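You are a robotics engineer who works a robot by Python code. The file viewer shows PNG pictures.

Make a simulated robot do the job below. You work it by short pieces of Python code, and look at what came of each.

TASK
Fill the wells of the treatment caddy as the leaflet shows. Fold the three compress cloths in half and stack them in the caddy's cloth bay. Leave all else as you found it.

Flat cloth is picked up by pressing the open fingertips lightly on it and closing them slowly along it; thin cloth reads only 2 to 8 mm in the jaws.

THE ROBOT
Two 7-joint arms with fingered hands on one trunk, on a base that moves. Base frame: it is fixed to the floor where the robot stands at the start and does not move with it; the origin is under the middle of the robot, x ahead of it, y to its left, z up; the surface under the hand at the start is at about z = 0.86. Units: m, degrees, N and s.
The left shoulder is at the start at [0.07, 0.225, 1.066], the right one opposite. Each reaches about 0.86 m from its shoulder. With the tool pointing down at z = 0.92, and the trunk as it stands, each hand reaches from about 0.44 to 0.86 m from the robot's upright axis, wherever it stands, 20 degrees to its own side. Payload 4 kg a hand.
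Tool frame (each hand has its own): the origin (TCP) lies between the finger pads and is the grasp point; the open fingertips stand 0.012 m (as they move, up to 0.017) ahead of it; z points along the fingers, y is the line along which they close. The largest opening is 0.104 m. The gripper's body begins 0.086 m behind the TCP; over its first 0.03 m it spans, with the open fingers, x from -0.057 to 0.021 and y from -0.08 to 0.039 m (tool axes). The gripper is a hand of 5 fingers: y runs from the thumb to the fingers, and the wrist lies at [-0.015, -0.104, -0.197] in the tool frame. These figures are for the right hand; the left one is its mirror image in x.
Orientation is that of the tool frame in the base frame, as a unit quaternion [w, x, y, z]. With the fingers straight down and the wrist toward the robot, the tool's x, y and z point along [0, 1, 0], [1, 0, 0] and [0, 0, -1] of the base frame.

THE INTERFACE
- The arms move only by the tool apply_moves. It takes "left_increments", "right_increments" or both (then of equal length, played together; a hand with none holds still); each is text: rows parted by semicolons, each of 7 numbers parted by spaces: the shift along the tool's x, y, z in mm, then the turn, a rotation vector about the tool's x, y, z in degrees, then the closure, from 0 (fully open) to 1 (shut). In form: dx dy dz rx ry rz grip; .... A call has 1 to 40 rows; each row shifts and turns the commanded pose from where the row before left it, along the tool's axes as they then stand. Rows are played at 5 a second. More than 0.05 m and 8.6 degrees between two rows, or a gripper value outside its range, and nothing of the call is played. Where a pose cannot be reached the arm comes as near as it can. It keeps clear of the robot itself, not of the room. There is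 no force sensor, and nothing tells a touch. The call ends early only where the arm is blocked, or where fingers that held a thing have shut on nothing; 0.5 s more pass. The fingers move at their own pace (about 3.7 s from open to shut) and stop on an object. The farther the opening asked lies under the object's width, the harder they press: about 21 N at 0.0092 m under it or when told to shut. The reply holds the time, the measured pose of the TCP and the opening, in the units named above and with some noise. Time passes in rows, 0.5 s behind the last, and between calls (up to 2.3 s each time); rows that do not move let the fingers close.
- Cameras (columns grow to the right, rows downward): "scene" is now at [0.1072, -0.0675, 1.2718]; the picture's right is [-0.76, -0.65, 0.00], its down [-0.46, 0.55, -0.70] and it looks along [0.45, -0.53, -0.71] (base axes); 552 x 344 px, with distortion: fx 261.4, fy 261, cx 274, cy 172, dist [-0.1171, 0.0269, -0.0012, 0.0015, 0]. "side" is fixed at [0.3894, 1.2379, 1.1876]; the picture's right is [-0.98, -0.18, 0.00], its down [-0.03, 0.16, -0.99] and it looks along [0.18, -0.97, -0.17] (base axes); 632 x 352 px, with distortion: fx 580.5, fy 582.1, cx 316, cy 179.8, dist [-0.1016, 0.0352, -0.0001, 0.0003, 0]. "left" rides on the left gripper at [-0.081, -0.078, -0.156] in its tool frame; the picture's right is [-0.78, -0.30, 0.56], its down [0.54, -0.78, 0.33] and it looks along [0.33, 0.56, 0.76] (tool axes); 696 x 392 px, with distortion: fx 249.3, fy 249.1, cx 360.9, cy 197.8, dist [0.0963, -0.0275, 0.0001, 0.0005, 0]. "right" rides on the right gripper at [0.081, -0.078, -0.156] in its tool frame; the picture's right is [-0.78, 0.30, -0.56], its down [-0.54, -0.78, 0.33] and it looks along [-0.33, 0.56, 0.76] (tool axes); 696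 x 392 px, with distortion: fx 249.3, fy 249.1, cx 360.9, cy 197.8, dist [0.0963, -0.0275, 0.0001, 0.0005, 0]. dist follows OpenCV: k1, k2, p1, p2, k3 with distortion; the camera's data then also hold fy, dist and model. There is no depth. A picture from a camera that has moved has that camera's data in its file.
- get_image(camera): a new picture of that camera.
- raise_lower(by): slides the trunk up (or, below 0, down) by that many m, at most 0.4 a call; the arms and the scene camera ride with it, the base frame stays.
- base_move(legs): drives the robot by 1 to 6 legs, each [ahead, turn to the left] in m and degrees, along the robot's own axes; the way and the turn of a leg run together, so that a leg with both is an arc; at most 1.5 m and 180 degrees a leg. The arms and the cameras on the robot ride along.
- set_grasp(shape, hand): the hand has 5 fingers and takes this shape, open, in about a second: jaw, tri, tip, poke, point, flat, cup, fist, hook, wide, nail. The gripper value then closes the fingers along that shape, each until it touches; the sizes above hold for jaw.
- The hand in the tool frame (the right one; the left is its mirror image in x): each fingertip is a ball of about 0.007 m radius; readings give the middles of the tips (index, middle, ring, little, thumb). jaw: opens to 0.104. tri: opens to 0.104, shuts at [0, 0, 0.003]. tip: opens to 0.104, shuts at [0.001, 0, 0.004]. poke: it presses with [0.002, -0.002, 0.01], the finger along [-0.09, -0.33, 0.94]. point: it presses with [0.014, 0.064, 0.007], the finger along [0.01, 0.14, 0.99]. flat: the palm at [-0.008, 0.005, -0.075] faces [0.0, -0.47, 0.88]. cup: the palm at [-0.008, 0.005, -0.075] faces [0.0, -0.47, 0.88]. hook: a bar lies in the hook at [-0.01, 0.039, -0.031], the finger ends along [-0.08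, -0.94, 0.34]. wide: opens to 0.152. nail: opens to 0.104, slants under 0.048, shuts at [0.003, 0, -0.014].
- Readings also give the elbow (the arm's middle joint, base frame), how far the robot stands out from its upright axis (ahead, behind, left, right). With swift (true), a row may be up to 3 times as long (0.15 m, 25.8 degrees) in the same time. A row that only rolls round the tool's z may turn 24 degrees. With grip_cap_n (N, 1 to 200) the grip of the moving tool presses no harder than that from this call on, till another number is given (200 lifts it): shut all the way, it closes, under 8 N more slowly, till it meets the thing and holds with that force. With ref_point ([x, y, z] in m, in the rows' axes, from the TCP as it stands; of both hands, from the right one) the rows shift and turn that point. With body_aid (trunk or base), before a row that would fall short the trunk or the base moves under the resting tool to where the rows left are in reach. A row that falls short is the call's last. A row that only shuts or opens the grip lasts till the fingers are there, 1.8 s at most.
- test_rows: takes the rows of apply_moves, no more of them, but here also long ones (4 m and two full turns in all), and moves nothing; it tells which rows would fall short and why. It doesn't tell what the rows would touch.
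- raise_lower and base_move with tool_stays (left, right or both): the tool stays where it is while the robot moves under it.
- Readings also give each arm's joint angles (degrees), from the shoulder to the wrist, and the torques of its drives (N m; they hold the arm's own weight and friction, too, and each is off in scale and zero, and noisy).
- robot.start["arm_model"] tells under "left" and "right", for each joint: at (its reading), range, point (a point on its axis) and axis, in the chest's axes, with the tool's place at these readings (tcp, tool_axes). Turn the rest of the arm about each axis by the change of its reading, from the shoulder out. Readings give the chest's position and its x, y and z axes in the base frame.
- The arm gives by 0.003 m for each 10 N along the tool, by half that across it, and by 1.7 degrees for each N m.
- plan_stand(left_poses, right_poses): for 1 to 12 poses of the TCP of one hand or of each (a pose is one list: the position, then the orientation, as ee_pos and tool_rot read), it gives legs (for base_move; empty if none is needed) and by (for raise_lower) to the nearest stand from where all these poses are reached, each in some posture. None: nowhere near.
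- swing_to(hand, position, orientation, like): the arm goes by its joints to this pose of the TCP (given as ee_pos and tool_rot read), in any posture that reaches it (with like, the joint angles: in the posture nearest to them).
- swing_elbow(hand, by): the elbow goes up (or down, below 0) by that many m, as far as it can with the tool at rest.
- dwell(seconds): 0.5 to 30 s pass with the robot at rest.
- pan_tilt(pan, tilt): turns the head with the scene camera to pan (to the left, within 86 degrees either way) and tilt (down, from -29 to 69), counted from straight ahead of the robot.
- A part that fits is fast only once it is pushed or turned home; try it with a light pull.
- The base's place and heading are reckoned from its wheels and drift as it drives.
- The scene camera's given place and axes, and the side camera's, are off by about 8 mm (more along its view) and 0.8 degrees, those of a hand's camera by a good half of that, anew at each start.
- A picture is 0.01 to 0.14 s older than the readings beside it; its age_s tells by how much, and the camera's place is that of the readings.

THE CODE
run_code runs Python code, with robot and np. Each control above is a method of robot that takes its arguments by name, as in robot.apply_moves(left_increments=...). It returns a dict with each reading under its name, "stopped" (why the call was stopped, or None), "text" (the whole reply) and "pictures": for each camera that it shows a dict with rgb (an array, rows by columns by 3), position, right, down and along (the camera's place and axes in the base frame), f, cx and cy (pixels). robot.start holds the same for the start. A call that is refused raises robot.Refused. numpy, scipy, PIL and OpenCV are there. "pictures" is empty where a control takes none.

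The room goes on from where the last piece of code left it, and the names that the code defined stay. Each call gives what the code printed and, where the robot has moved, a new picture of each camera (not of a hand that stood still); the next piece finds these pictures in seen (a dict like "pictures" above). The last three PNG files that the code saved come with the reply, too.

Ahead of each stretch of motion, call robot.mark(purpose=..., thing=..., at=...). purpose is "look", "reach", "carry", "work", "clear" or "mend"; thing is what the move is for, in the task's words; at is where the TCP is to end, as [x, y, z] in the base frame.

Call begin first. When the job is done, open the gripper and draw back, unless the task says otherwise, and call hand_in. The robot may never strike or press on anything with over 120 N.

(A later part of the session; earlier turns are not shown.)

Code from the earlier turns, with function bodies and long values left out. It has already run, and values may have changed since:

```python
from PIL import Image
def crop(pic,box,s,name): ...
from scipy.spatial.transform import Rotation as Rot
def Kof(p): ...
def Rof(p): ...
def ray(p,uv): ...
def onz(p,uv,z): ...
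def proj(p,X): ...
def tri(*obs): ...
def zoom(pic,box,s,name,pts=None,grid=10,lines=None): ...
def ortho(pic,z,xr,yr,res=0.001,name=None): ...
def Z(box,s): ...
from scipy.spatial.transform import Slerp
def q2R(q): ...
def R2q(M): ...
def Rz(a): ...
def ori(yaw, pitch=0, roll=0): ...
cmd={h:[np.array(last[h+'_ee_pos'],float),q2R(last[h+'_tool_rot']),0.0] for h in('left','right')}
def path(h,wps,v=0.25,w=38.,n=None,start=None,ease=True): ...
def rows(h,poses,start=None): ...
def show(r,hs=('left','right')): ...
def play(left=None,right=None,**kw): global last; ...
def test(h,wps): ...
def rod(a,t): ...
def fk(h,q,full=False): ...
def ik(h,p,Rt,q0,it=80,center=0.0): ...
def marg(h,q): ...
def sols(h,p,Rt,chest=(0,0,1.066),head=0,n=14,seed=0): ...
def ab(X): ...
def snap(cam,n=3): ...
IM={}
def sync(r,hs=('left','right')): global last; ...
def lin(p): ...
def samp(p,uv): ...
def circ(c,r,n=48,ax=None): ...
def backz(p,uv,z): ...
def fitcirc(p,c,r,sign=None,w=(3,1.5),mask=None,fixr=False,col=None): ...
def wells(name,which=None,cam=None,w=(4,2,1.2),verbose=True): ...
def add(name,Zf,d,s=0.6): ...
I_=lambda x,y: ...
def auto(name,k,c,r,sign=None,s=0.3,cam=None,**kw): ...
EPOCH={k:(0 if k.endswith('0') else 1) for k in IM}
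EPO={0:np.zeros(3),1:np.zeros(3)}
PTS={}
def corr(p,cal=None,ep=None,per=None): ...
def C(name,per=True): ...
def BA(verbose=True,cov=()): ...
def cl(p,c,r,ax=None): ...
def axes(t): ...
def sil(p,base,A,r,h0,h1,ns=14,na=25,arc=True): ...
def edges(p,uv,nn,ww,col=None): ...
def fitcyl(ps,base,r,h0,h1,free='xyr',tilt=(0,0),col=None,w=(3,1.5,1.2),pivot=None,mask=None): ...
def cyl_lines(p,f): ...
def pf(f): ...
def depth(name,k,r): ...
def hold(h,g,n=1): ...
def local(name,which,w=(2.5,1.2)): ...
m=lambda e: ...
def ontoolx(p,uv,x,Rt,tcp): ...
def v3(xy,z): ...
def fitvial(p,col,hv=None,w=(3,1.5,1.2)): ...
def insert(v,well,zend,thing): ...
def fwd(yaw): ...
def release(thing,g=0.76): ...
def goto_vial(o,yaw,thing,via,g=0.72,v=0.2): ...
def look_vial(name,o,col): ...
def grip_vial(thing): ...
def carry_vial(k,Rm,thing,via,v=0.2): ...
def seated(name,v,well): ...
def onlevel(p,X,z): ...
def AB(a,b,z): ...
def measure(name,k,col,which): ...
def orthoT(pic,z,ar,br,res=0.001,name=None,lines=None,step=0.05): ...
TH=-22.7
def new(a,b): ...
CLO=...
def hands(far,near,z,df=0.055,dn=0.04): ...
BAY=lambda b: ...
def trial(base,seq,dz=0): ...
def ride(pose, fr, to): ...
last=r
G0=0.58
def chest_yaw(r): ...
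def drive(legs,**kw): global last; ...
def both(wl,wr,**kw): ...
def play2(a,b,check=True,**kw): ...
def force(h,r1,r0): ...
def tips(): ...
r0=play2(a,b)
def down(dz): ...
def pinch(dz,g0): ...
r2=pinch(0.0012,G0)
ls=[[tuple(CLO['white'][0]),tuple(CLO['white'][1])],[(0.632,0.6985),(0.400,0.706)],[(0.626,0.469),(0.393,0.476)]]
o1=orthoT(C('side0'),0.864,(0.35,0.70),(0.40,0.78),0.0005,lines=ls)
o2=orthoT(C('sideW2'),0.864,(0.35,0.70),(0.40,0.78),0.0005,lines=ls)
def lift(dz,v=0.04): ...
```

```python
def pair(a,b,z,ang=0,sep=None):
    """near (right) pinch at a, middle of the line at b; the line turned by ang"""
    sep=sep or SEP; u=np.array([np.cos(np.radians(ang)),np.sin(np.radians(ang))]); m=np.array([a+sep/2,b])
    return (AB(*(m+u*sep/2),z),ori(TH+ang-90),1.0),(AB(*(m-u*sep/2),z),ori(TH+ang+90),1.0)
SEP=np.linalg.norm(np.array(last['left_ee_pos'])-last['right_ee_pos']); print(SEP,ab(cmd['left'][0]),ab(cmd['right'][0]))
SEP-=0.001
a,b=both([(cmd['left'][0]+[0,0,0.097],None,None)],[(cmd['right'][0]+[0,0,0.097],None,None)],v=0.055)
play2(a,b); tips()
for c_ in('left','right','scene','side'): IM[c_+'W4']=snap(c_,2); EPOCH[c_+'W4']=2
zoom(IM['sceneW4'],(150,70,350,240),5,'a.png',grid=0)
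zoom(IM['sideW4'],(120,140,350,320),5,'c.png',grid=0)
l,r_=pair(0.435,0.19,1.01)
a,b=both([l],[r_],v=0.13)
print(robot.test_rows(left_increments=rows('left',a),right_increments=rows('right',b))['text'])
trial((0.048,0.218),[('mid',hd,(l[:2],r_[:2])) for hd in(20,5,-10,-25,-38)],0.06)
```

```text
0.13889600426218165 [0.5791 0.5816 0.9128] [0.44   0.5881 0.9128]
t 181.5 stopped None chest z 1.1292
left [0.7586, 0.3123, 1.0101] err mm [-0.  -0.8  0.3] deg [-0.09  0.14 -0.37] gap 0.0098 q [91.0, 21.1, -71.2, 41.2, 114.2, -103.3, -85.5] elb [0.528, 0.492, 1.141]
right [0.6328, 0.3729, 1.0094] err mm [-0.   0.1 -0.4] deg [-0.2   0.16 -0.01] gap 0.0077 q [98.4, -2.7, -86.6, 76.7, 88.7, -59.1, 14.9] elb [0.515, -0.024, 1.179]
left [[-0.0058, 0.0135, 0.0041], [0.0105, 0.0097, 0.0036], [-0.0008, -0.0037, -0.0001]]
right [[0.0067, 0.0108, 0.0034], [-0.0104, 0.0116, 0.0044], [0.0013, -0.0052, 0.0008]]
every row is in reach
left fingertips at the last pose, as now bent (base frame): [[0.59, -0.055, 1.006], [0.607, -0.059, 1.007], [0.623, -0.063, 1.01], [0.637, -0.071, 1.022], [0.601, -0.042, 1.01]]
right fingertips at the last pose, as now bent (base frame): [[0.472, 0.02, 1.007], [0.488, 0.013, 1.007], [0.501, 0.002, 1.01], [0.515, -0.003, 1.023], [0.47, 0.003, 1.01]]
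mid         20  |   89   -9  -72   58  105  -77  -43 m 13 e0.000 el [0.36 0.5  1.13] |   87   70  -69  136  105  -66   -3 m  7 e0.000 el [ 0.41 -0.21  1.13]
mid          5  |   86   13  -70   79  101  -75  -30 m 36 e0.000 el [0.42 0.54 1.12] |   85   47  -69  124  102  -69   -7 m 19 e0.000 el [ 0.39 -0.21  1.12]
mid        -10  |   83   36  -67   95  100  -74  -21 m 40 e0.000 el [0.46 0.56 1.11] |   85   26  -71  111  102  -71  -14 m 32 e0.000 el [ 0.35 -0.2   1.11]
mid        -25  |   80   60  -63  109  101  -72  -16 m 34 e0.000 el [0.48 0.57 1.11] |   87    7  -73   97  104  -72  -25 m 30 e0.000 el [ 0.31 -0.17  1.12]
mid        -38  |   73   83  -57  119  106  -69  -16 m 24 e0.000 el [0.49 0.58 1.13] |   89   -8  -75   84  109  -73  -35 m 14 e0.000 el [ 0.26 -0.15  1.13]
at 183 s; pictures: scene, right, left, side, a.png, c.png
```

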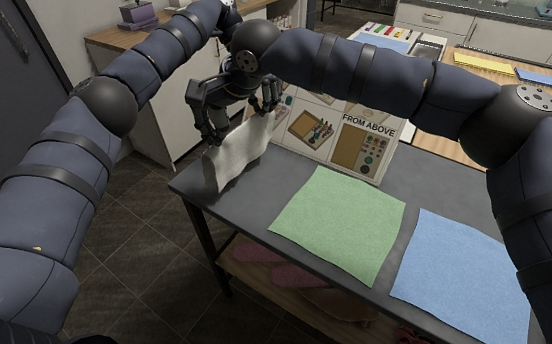

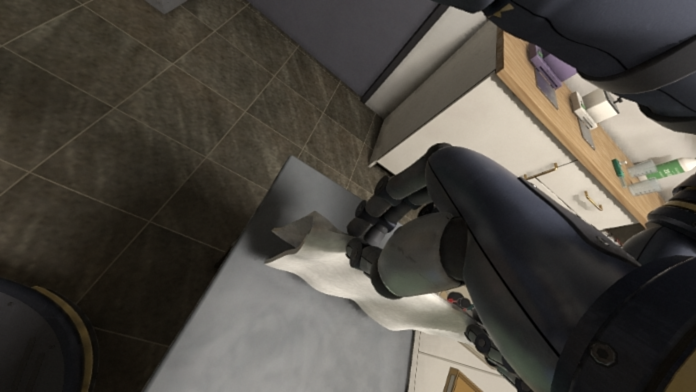

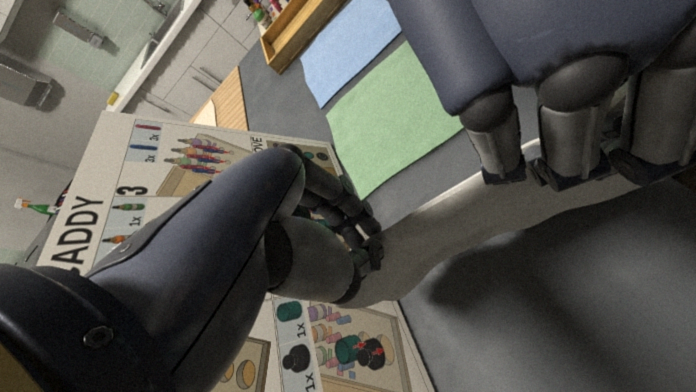

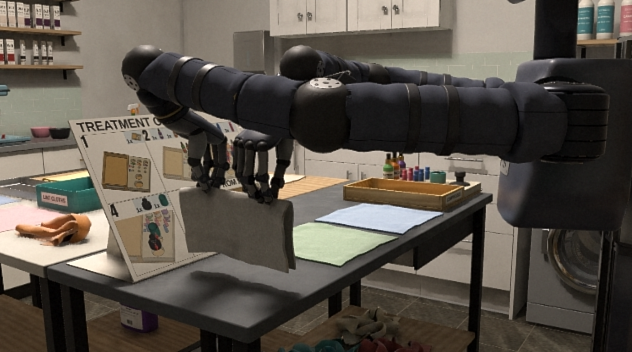

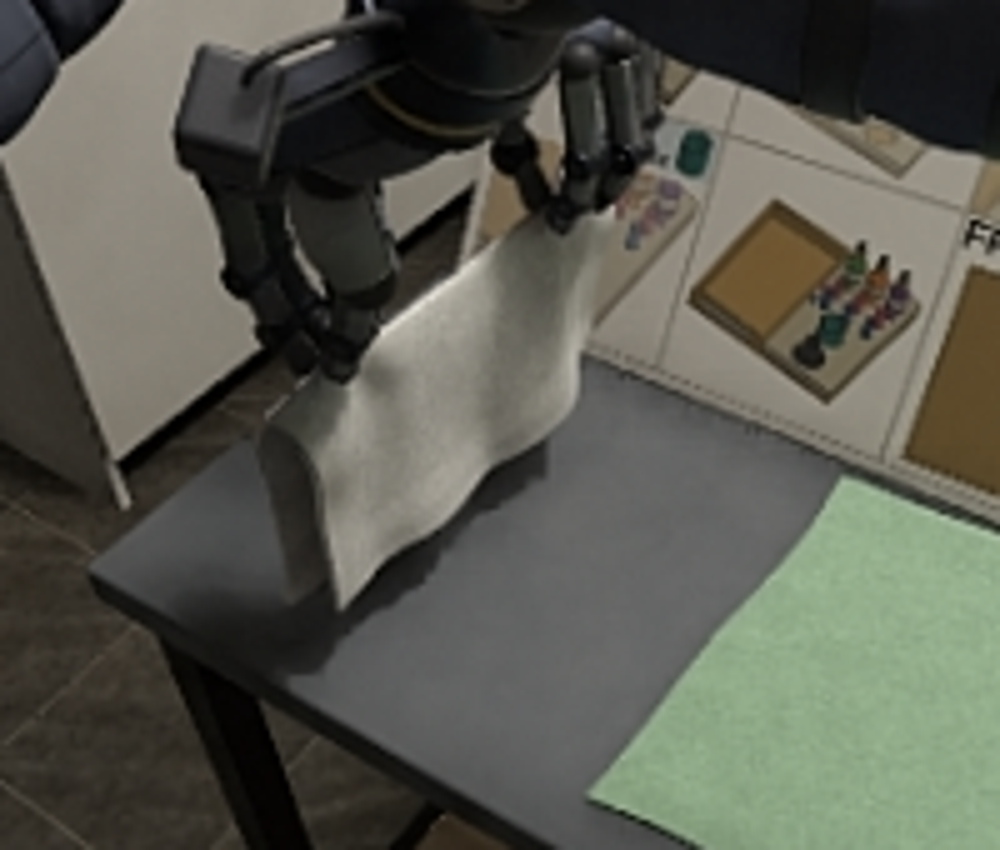

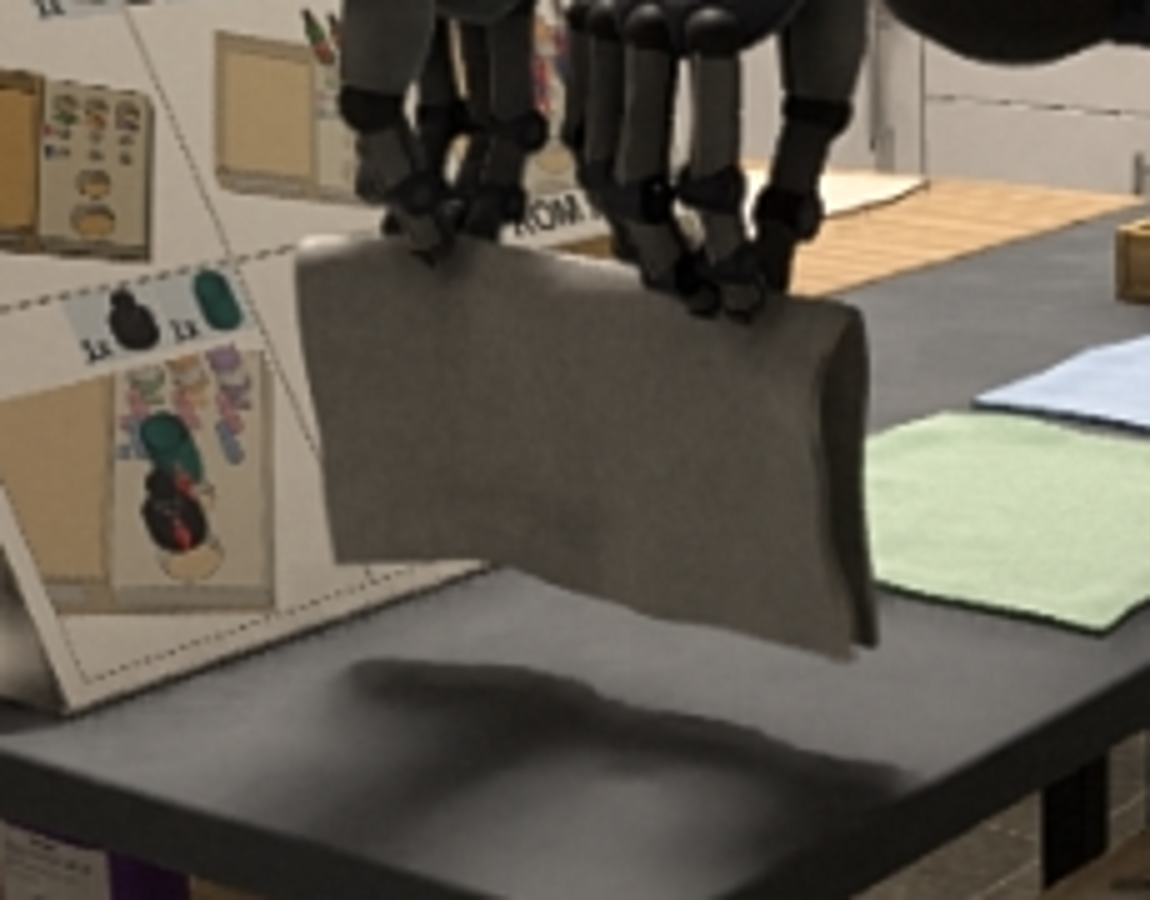

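```python
Zs=Z((120,140),5); Zc=Z((150,70),5)
for n,(s1,s2) in dict(nl=((857,660),(290,604)),nr=((877,645),(341,611)),apex=((850,306),(275,420))).items():
    X,e=tri((C('sideW4'),Zs(*s1)),(C('sceneW4'),Zc(*s2))); print(n,ab(X).round(4),e)
l,r_=pair(0.435,0.205,1.01)
robot.mark(purpose='carry',thing='white cloth',at=list(r_[0]))
a,b=both([l],[r_],v=0.14); play2(a,b); tips()
```

```text
nl [0.3931 0.5961 0.8973] [array([-0.4, -0.3]), array([-0.1,  0.3])]
nr [0.402  0.5746 0.8954] [array([-1. , -0.8]), array([-0.2,  0.9])]
apex [0.4016 0.5844 1.0062] [array([-0.2, -0.3]), array([-0. ,  0.3])]
t 186.5 stopped None chest z 1.1292
left [0.6067, -0.0326, 1.0097] err mm [-0.9 -0.6 -0.3] deg [-0.22  0.05 -0.14] gap 0.0098 q [95.2, -5.7, -82.8, 60.2, 117.4, -71.6, -46.4] elb [0.532, 0.338, 1.161]
right [0.4793, 0.0208, 1.011] err mm [-1.1 -0.5  1. ] deg [-0.04  0.36 -0.03] gap 0.0077 q [98.0, 68.8, -80.4, 135.7, 105.6, -62.9, -1.6] elb [0.311, -0.351, 1.152]
left [[-0.0058, 0.0135, 0.0041], [0.0105, 0.0097, 0.0036], [-0.0008, -0.0037, -0.0001]]
right [[0.0067, 0.0108, 0.0034], [-0.0104, 0.0116, 0.0044], [0.0013, -0.0052, 0.0008]]
at 187 s; pictures: scene, right, left, side
```

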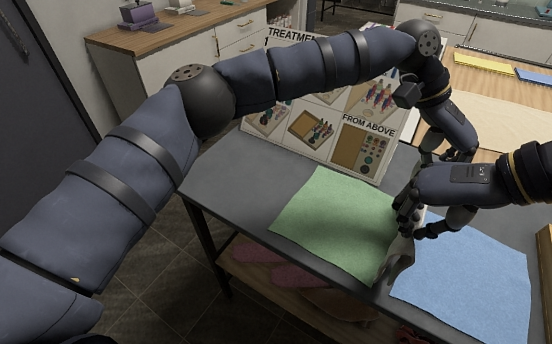

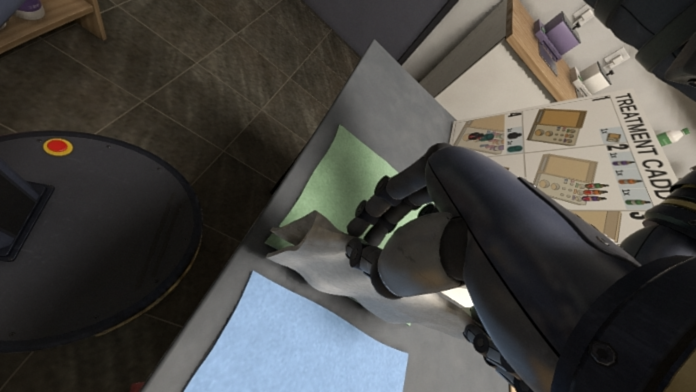

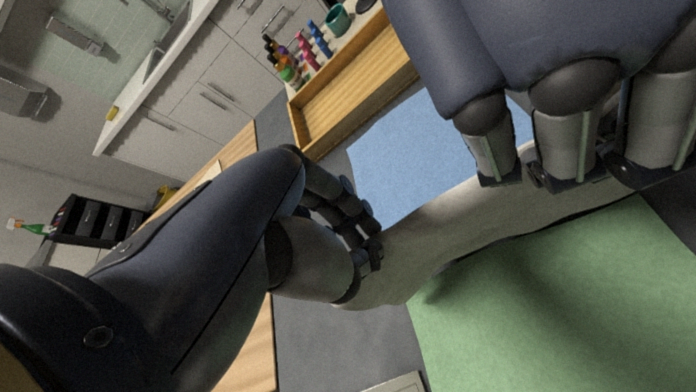

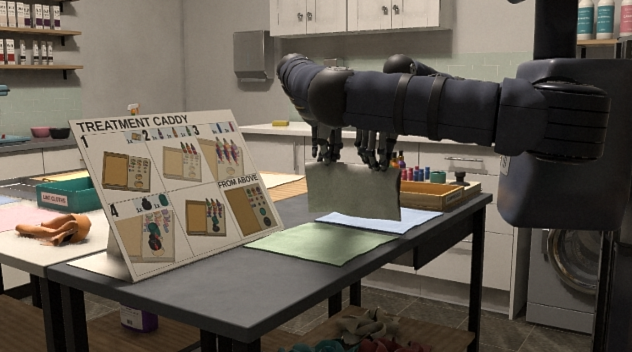

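```python
def turn_stay(deg):
    global last
    r=robot.base_move(legs=[[0,deg]],tool_stays='both'); last=r
    print('base',r['robot x, y, heading'],'table',ab(np.r_[r['robot x, y, heading'][:2],0])[:2].round(3),round(r['robot x, y, heading'][2]-TH,1)); show(r)
    if r['stopped']: print(r['text'])
    for h in('left','right'):
        cmd[h]=[np.array(r[h+'_ee_pos'],float),Slerp([0,1],Rot.from_matrix([cmd[h][1],q2R(r[h+'_tool_rot'])]))(0.7).as_matrix(),cmd[h][2]]
    return r
turn_stay(-56); tips()
for c_ in('left','right','scene'): IM[c_+'W5']=snap(c_,3); EPOCH[c_+'W5']=3
EPO[3]=np.zeros(3)
BAYO=[[tuple(ab(PTS[k])[:2]) for k in('bayFL','bayFR','bayNR','bayNL','bayFL')]]
orthoT(C('sceneW5'),0.9013,(0.35,0.75),(-0.42,0.1),0.0005,'a.png',lines=BAYO)
orthoT(C('leftW5'),0.9013,(0.35,0.75),(-0.42,0.1),0.0005,'b.png',lines=BAYO)
```

```text
base [0.1311, 0.1832, -57.6] table [0.05 0.22] -34.9
t 197.6 stopped None chest z 1.1305
left [0.6097, -0.0247, 1.0097] err mm [ 2.1  7.3 -0.3] deg [0.   0.   0.69] gap 0.0098 q [97.4, 83.4, -83.2, 118.6, 109.4, -66.8, -19.4] elb [0.663, 0.37, 1.14]
right [0.482, 0.0262, 1.0106] err mm [1.6 4.9 0.6] deg [-0.2   0.16  0.69] gap 0.0078 q [94.1, -6.6, -80.4, 86.6, 113.5, -68.3, -34.1] elb [0.198, -0.24, 1.157]
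left [[-0.0058, 0.0135, 0.0041], [0.0105, 0.0097, 0.0036], [-0.0008, -0.0037, -0.0001]]
right [[0.0067, 0.0108, 0.0034], [-0.0104, 0.0116, 0.0044], [0.0013, -0.0052, 0.0008]]
at 198 s; pictures: scene, right, left, side, a.png, b.png
```

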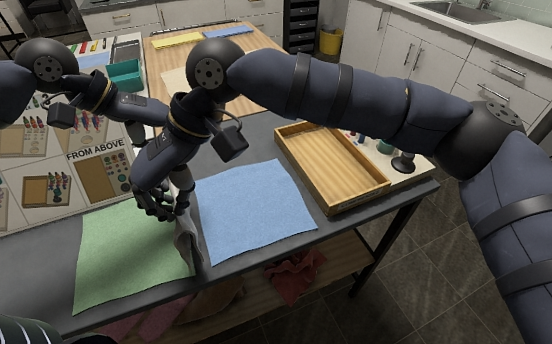

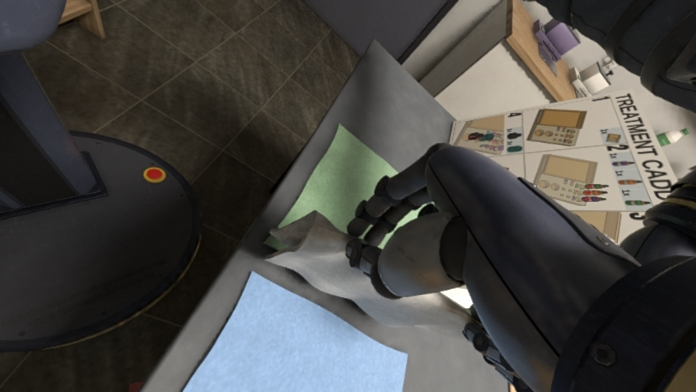

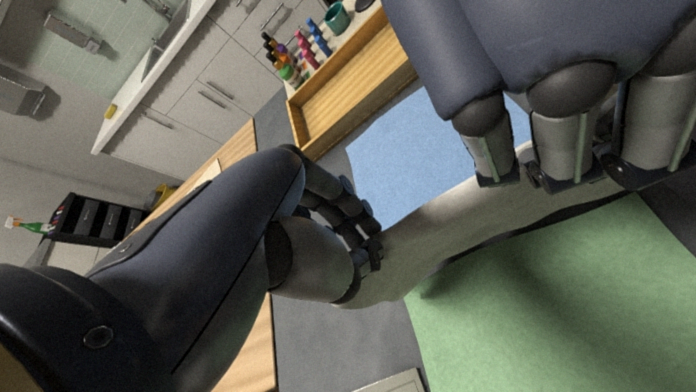

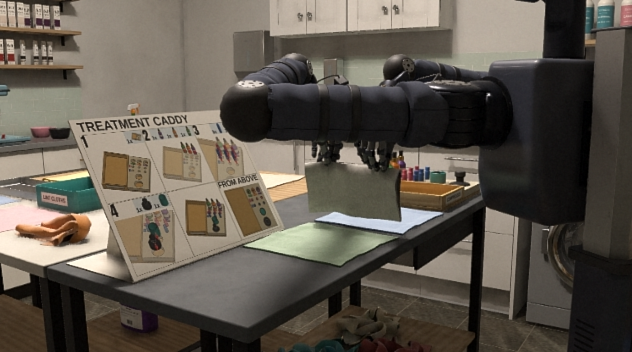

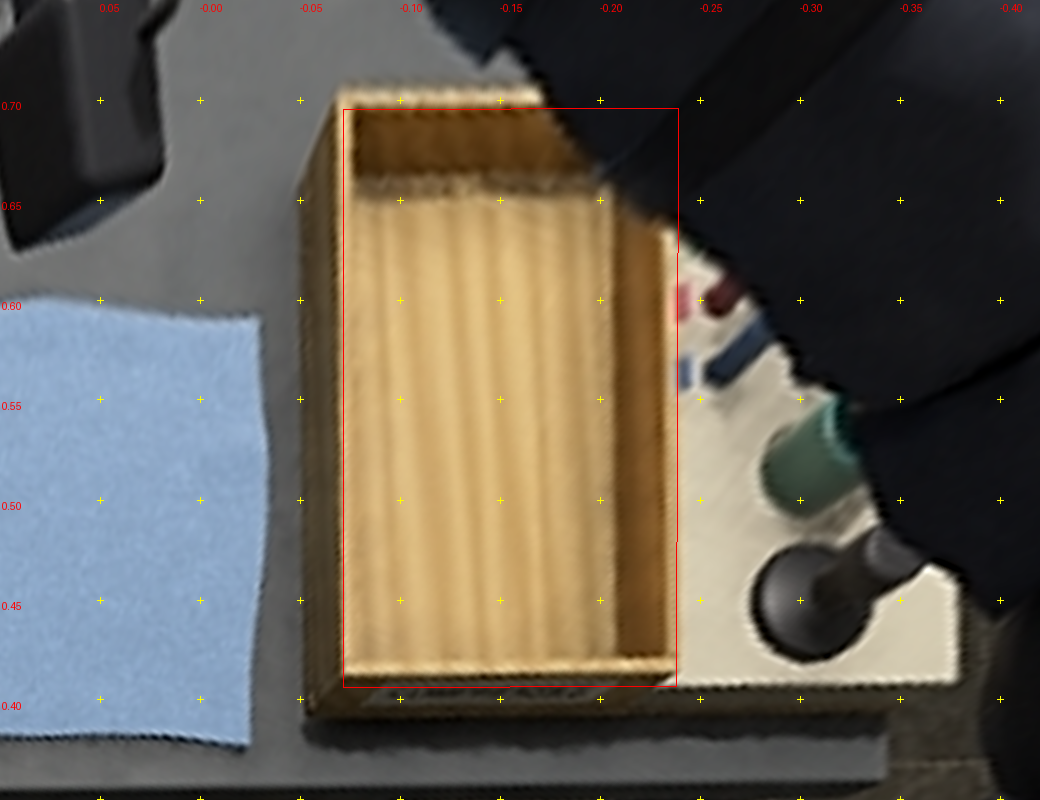

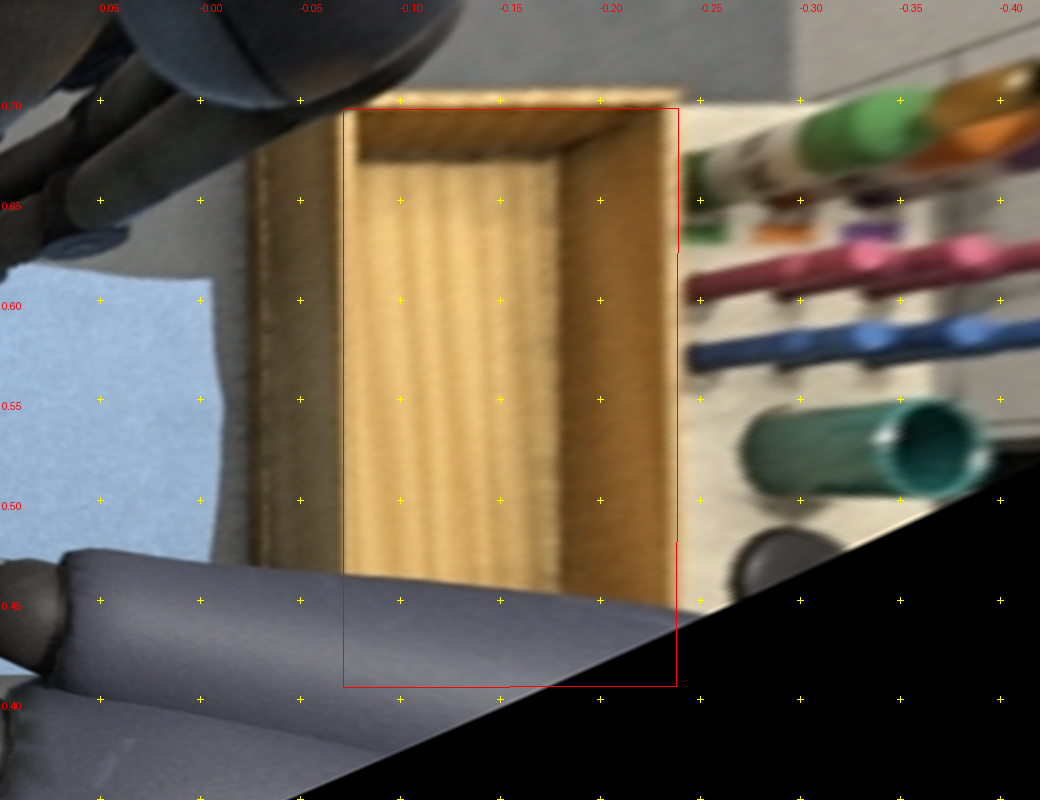

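```python
ANG=0.5
def two(seq,**kw):
    ws_=[pair(*s,ang=ANG) for s in seq]; return both([x[0] for x in ws_],[x[1] for x in ws_],**kw)
AN=0.481
a,b=two([(0.474,0.02,1.005),(AN,-0.045,0.997)],v=0.15)
st={'left':a[-1],'right':b[-1]}
def two_from(st,seq,**kw):
    ws_=[pair(*s,ang=ANG) for s in seq]; a=path('left',[x[0] for x in ws_],start=st['left'],**kw); kw=dict(kw); kw['n']=len(a); return a,path('right',[x[1] for x in ws_],start=st['right'],**kw)
a2,b2=two_from(st,[(AN,-0.085,0.99),(AN,-0.12,0.972),(AN,-0.145,0.948)],v=0.07,ease=False)
robot.mark(purpose='carry',thing='white cloth',at=list(pair(AN,-0.19,0.902)[1][0]))
play2(a+a2,b+b2); tips()
def looks(tag,ep):
    for c_ in('left','right','scene','side'): IM[c_+tag]=snap(c_,2); EPOCH[c_+tag]=ep
    zoom(IM['left'+tag],(270,100,696,392),3,'a.png',grid=0)
    zoom(IM['scene'+tag],(250,90,430,230),6,'b.png',grid=0)
    zoom(IM['right'+tag],(150,100,520,392),3,'c.png',grid=0)
looks('W6',3)
```

```text
t 202.7 stopped None chest z 1.1334
left [0.5164, -0.3733, 0.9482] err mm [ 1.2 -1.3  0.2] deg [0.   0.   0.19] gap 0.0098 q [89.7, 20.0, -87.0, 62.7, 96.7, -56.3, -13.9] elb [0.606, 0.027, 1.133]
right [0.3891, -0.3209, 0.9488] err mm [ 1.5 -1.   0.8] deg [-0.2   0.16  0.19] gap 0.0078 q [87.1, 18.3, -81.2, 59.2, 120.2, -91.5, -83.1] elb [0.075, -0.311, 1.12]
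left [[-0.0058, 0.0135, 0.0041], [0.0105, 0.0097, 0.0036], [-0.0008, -0.0037, -0.0001]]
right [[0.0067, 0.0108, 0.0034], [-0.0104, 0.0116, 0.0044], [0.0013, -0.0052, 0.0008]]
at 203 s; pictures: scene, right, left, side, a.png, b.png, c.png
```

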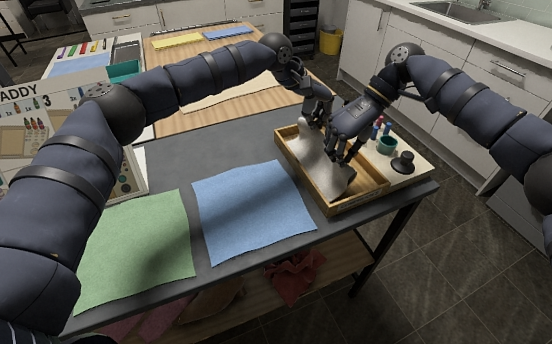

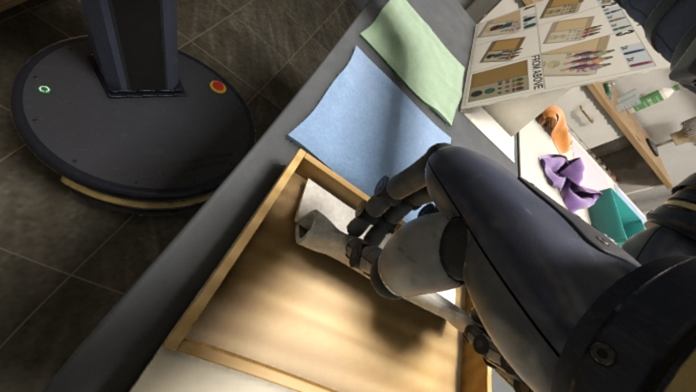

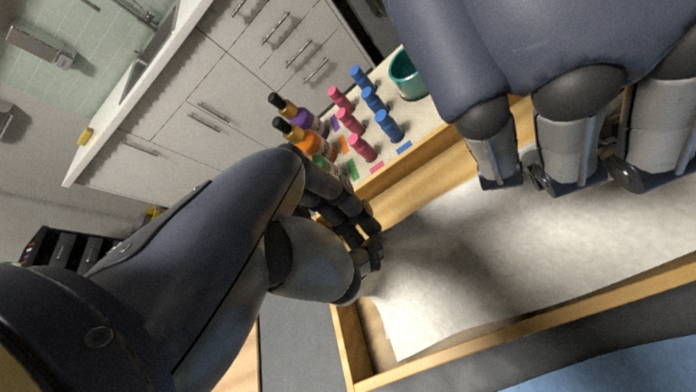

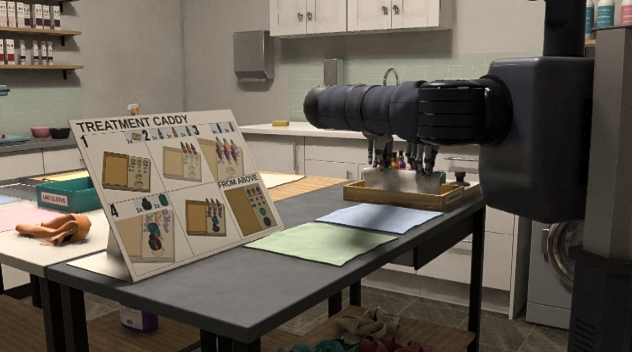

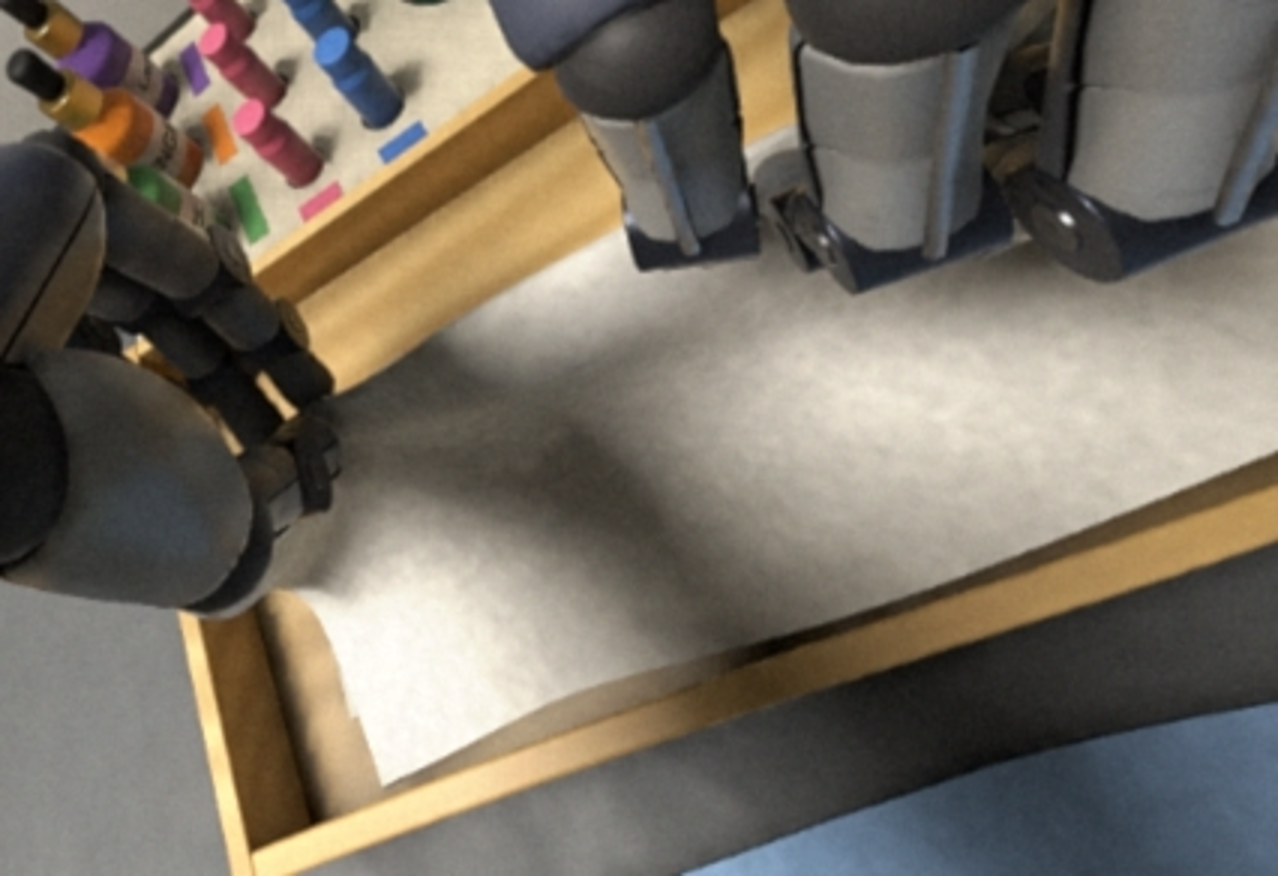

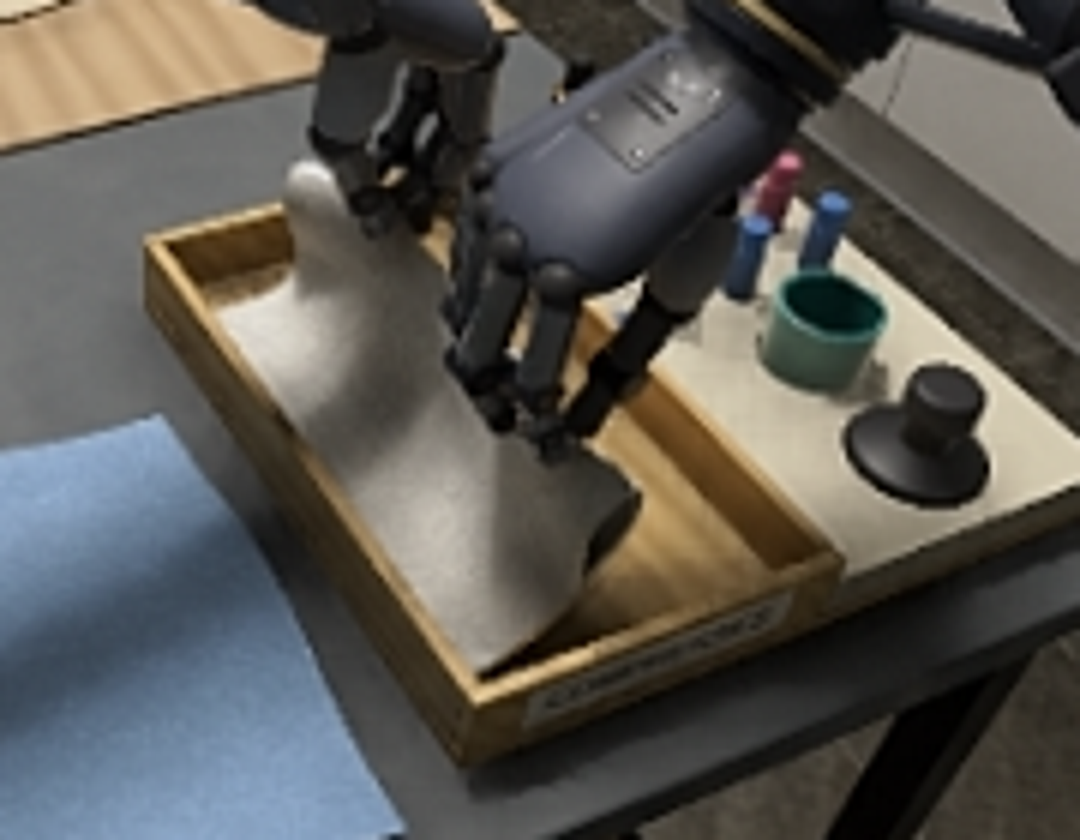

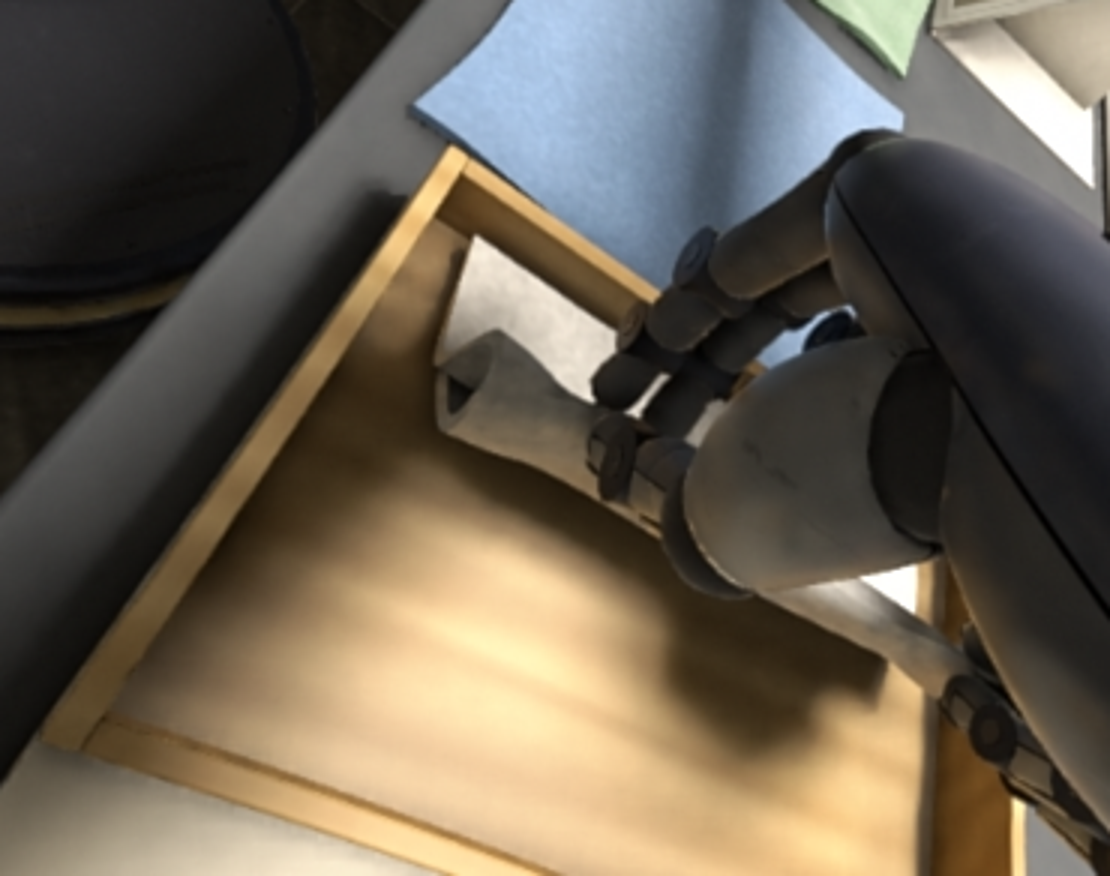

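```python
looks('W6b',3)
```

```text
at 203 s; pictures: a.png, b.png, c.png
```

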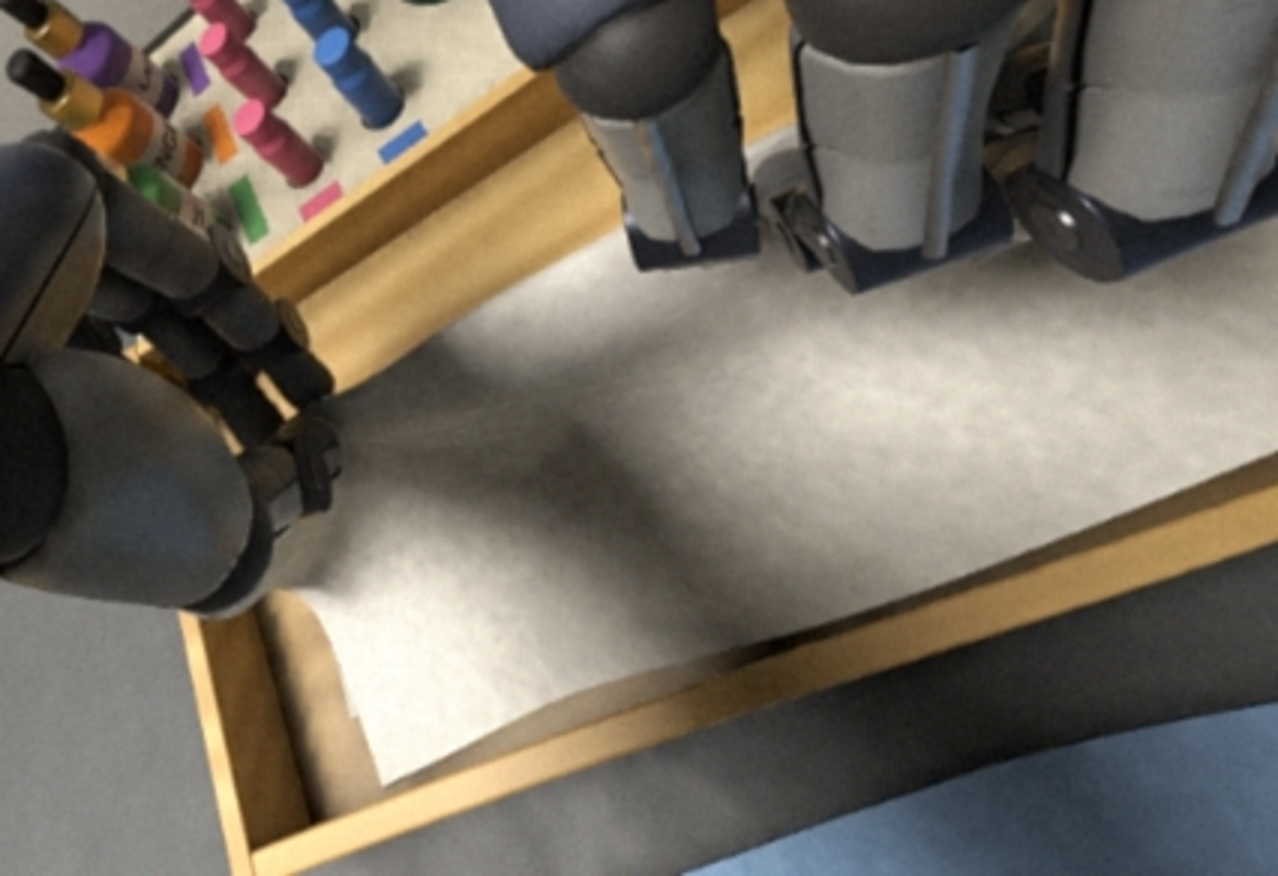

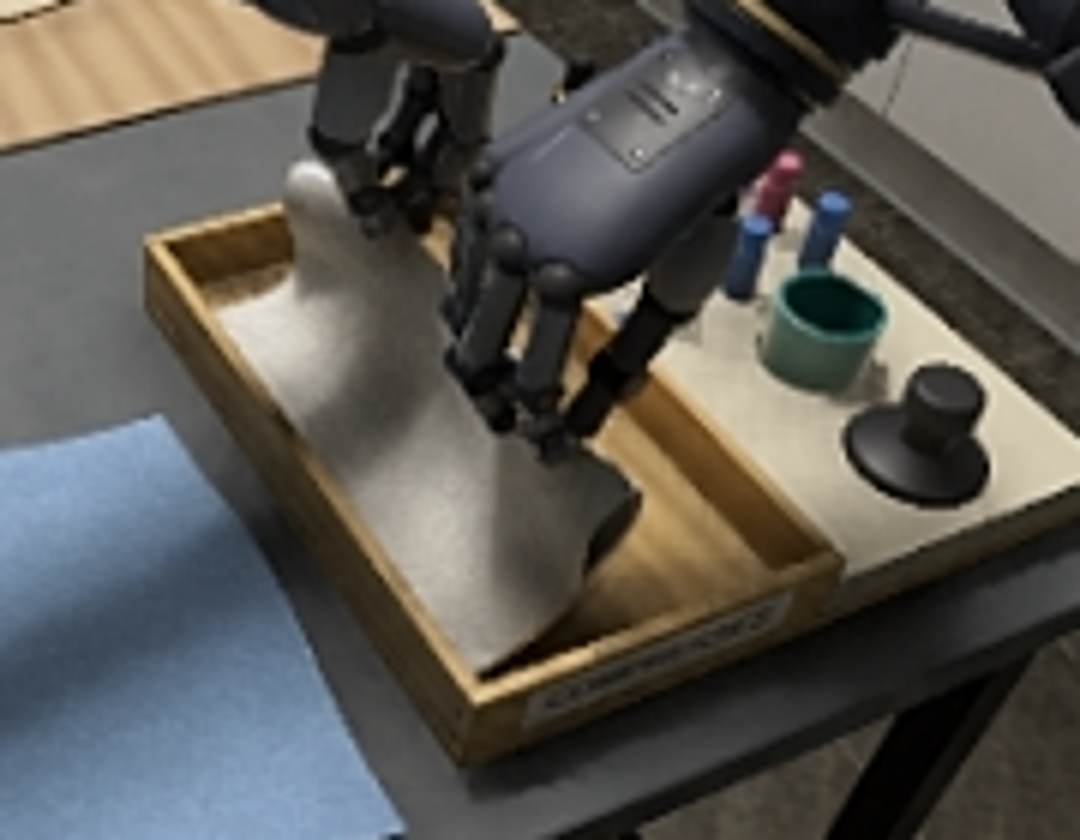

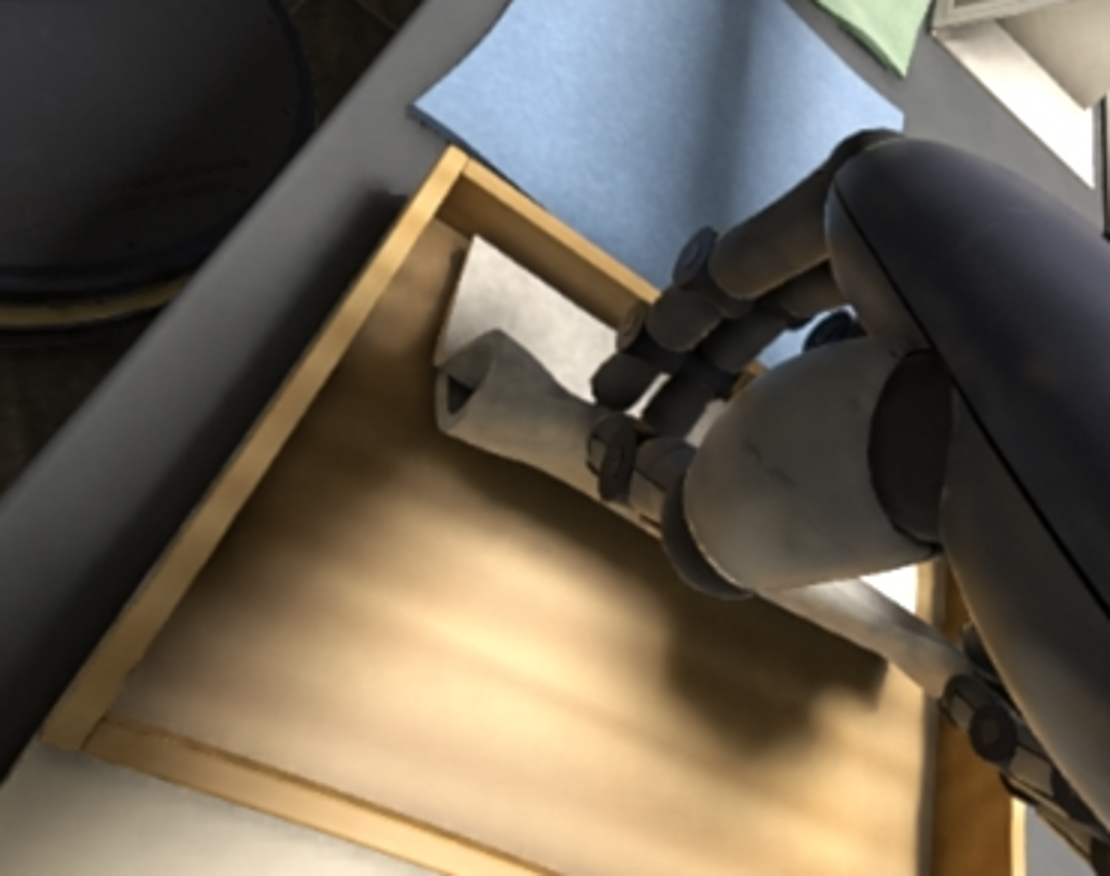

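```python
robot.mark(purpose='carry',thing='white compress cloth, folded, into the cloth bay',at=list(pair(AN,-0.19,0.900,ANG)[1][0]))
a,b=two([(AN,-0.172,0.925),(AN,-0.19,0.900)],v=0.05)
r=play2(a,b)
looks('W7',3)
```

```text
t 204.6 stopped None chest z 1.1307
left [0.5004, -0.4151, 0.9001] err mm [ 2.5 -1.5  0.1] deg [0.  0.  0.3] gap 0.0098 q [85.9, 9.8, -87.9, 47.6, 98.4, -53.1, -20.7] elb [0.563, -0.013, 1.108]
right [0.3714, -0.363, 0.9005] err mm [ 1.2 -1.5  0.5] deg [-0.2   0.16  0.19] gap 0.0078 q [84.5, 17.9, -84.1, 49.6, 120.0, -92.4, -93.5] elb [0.077, -0.31, 1.102]
at 205 s; pictures: scene, right, left, side, a.png, b.png, c.png
```

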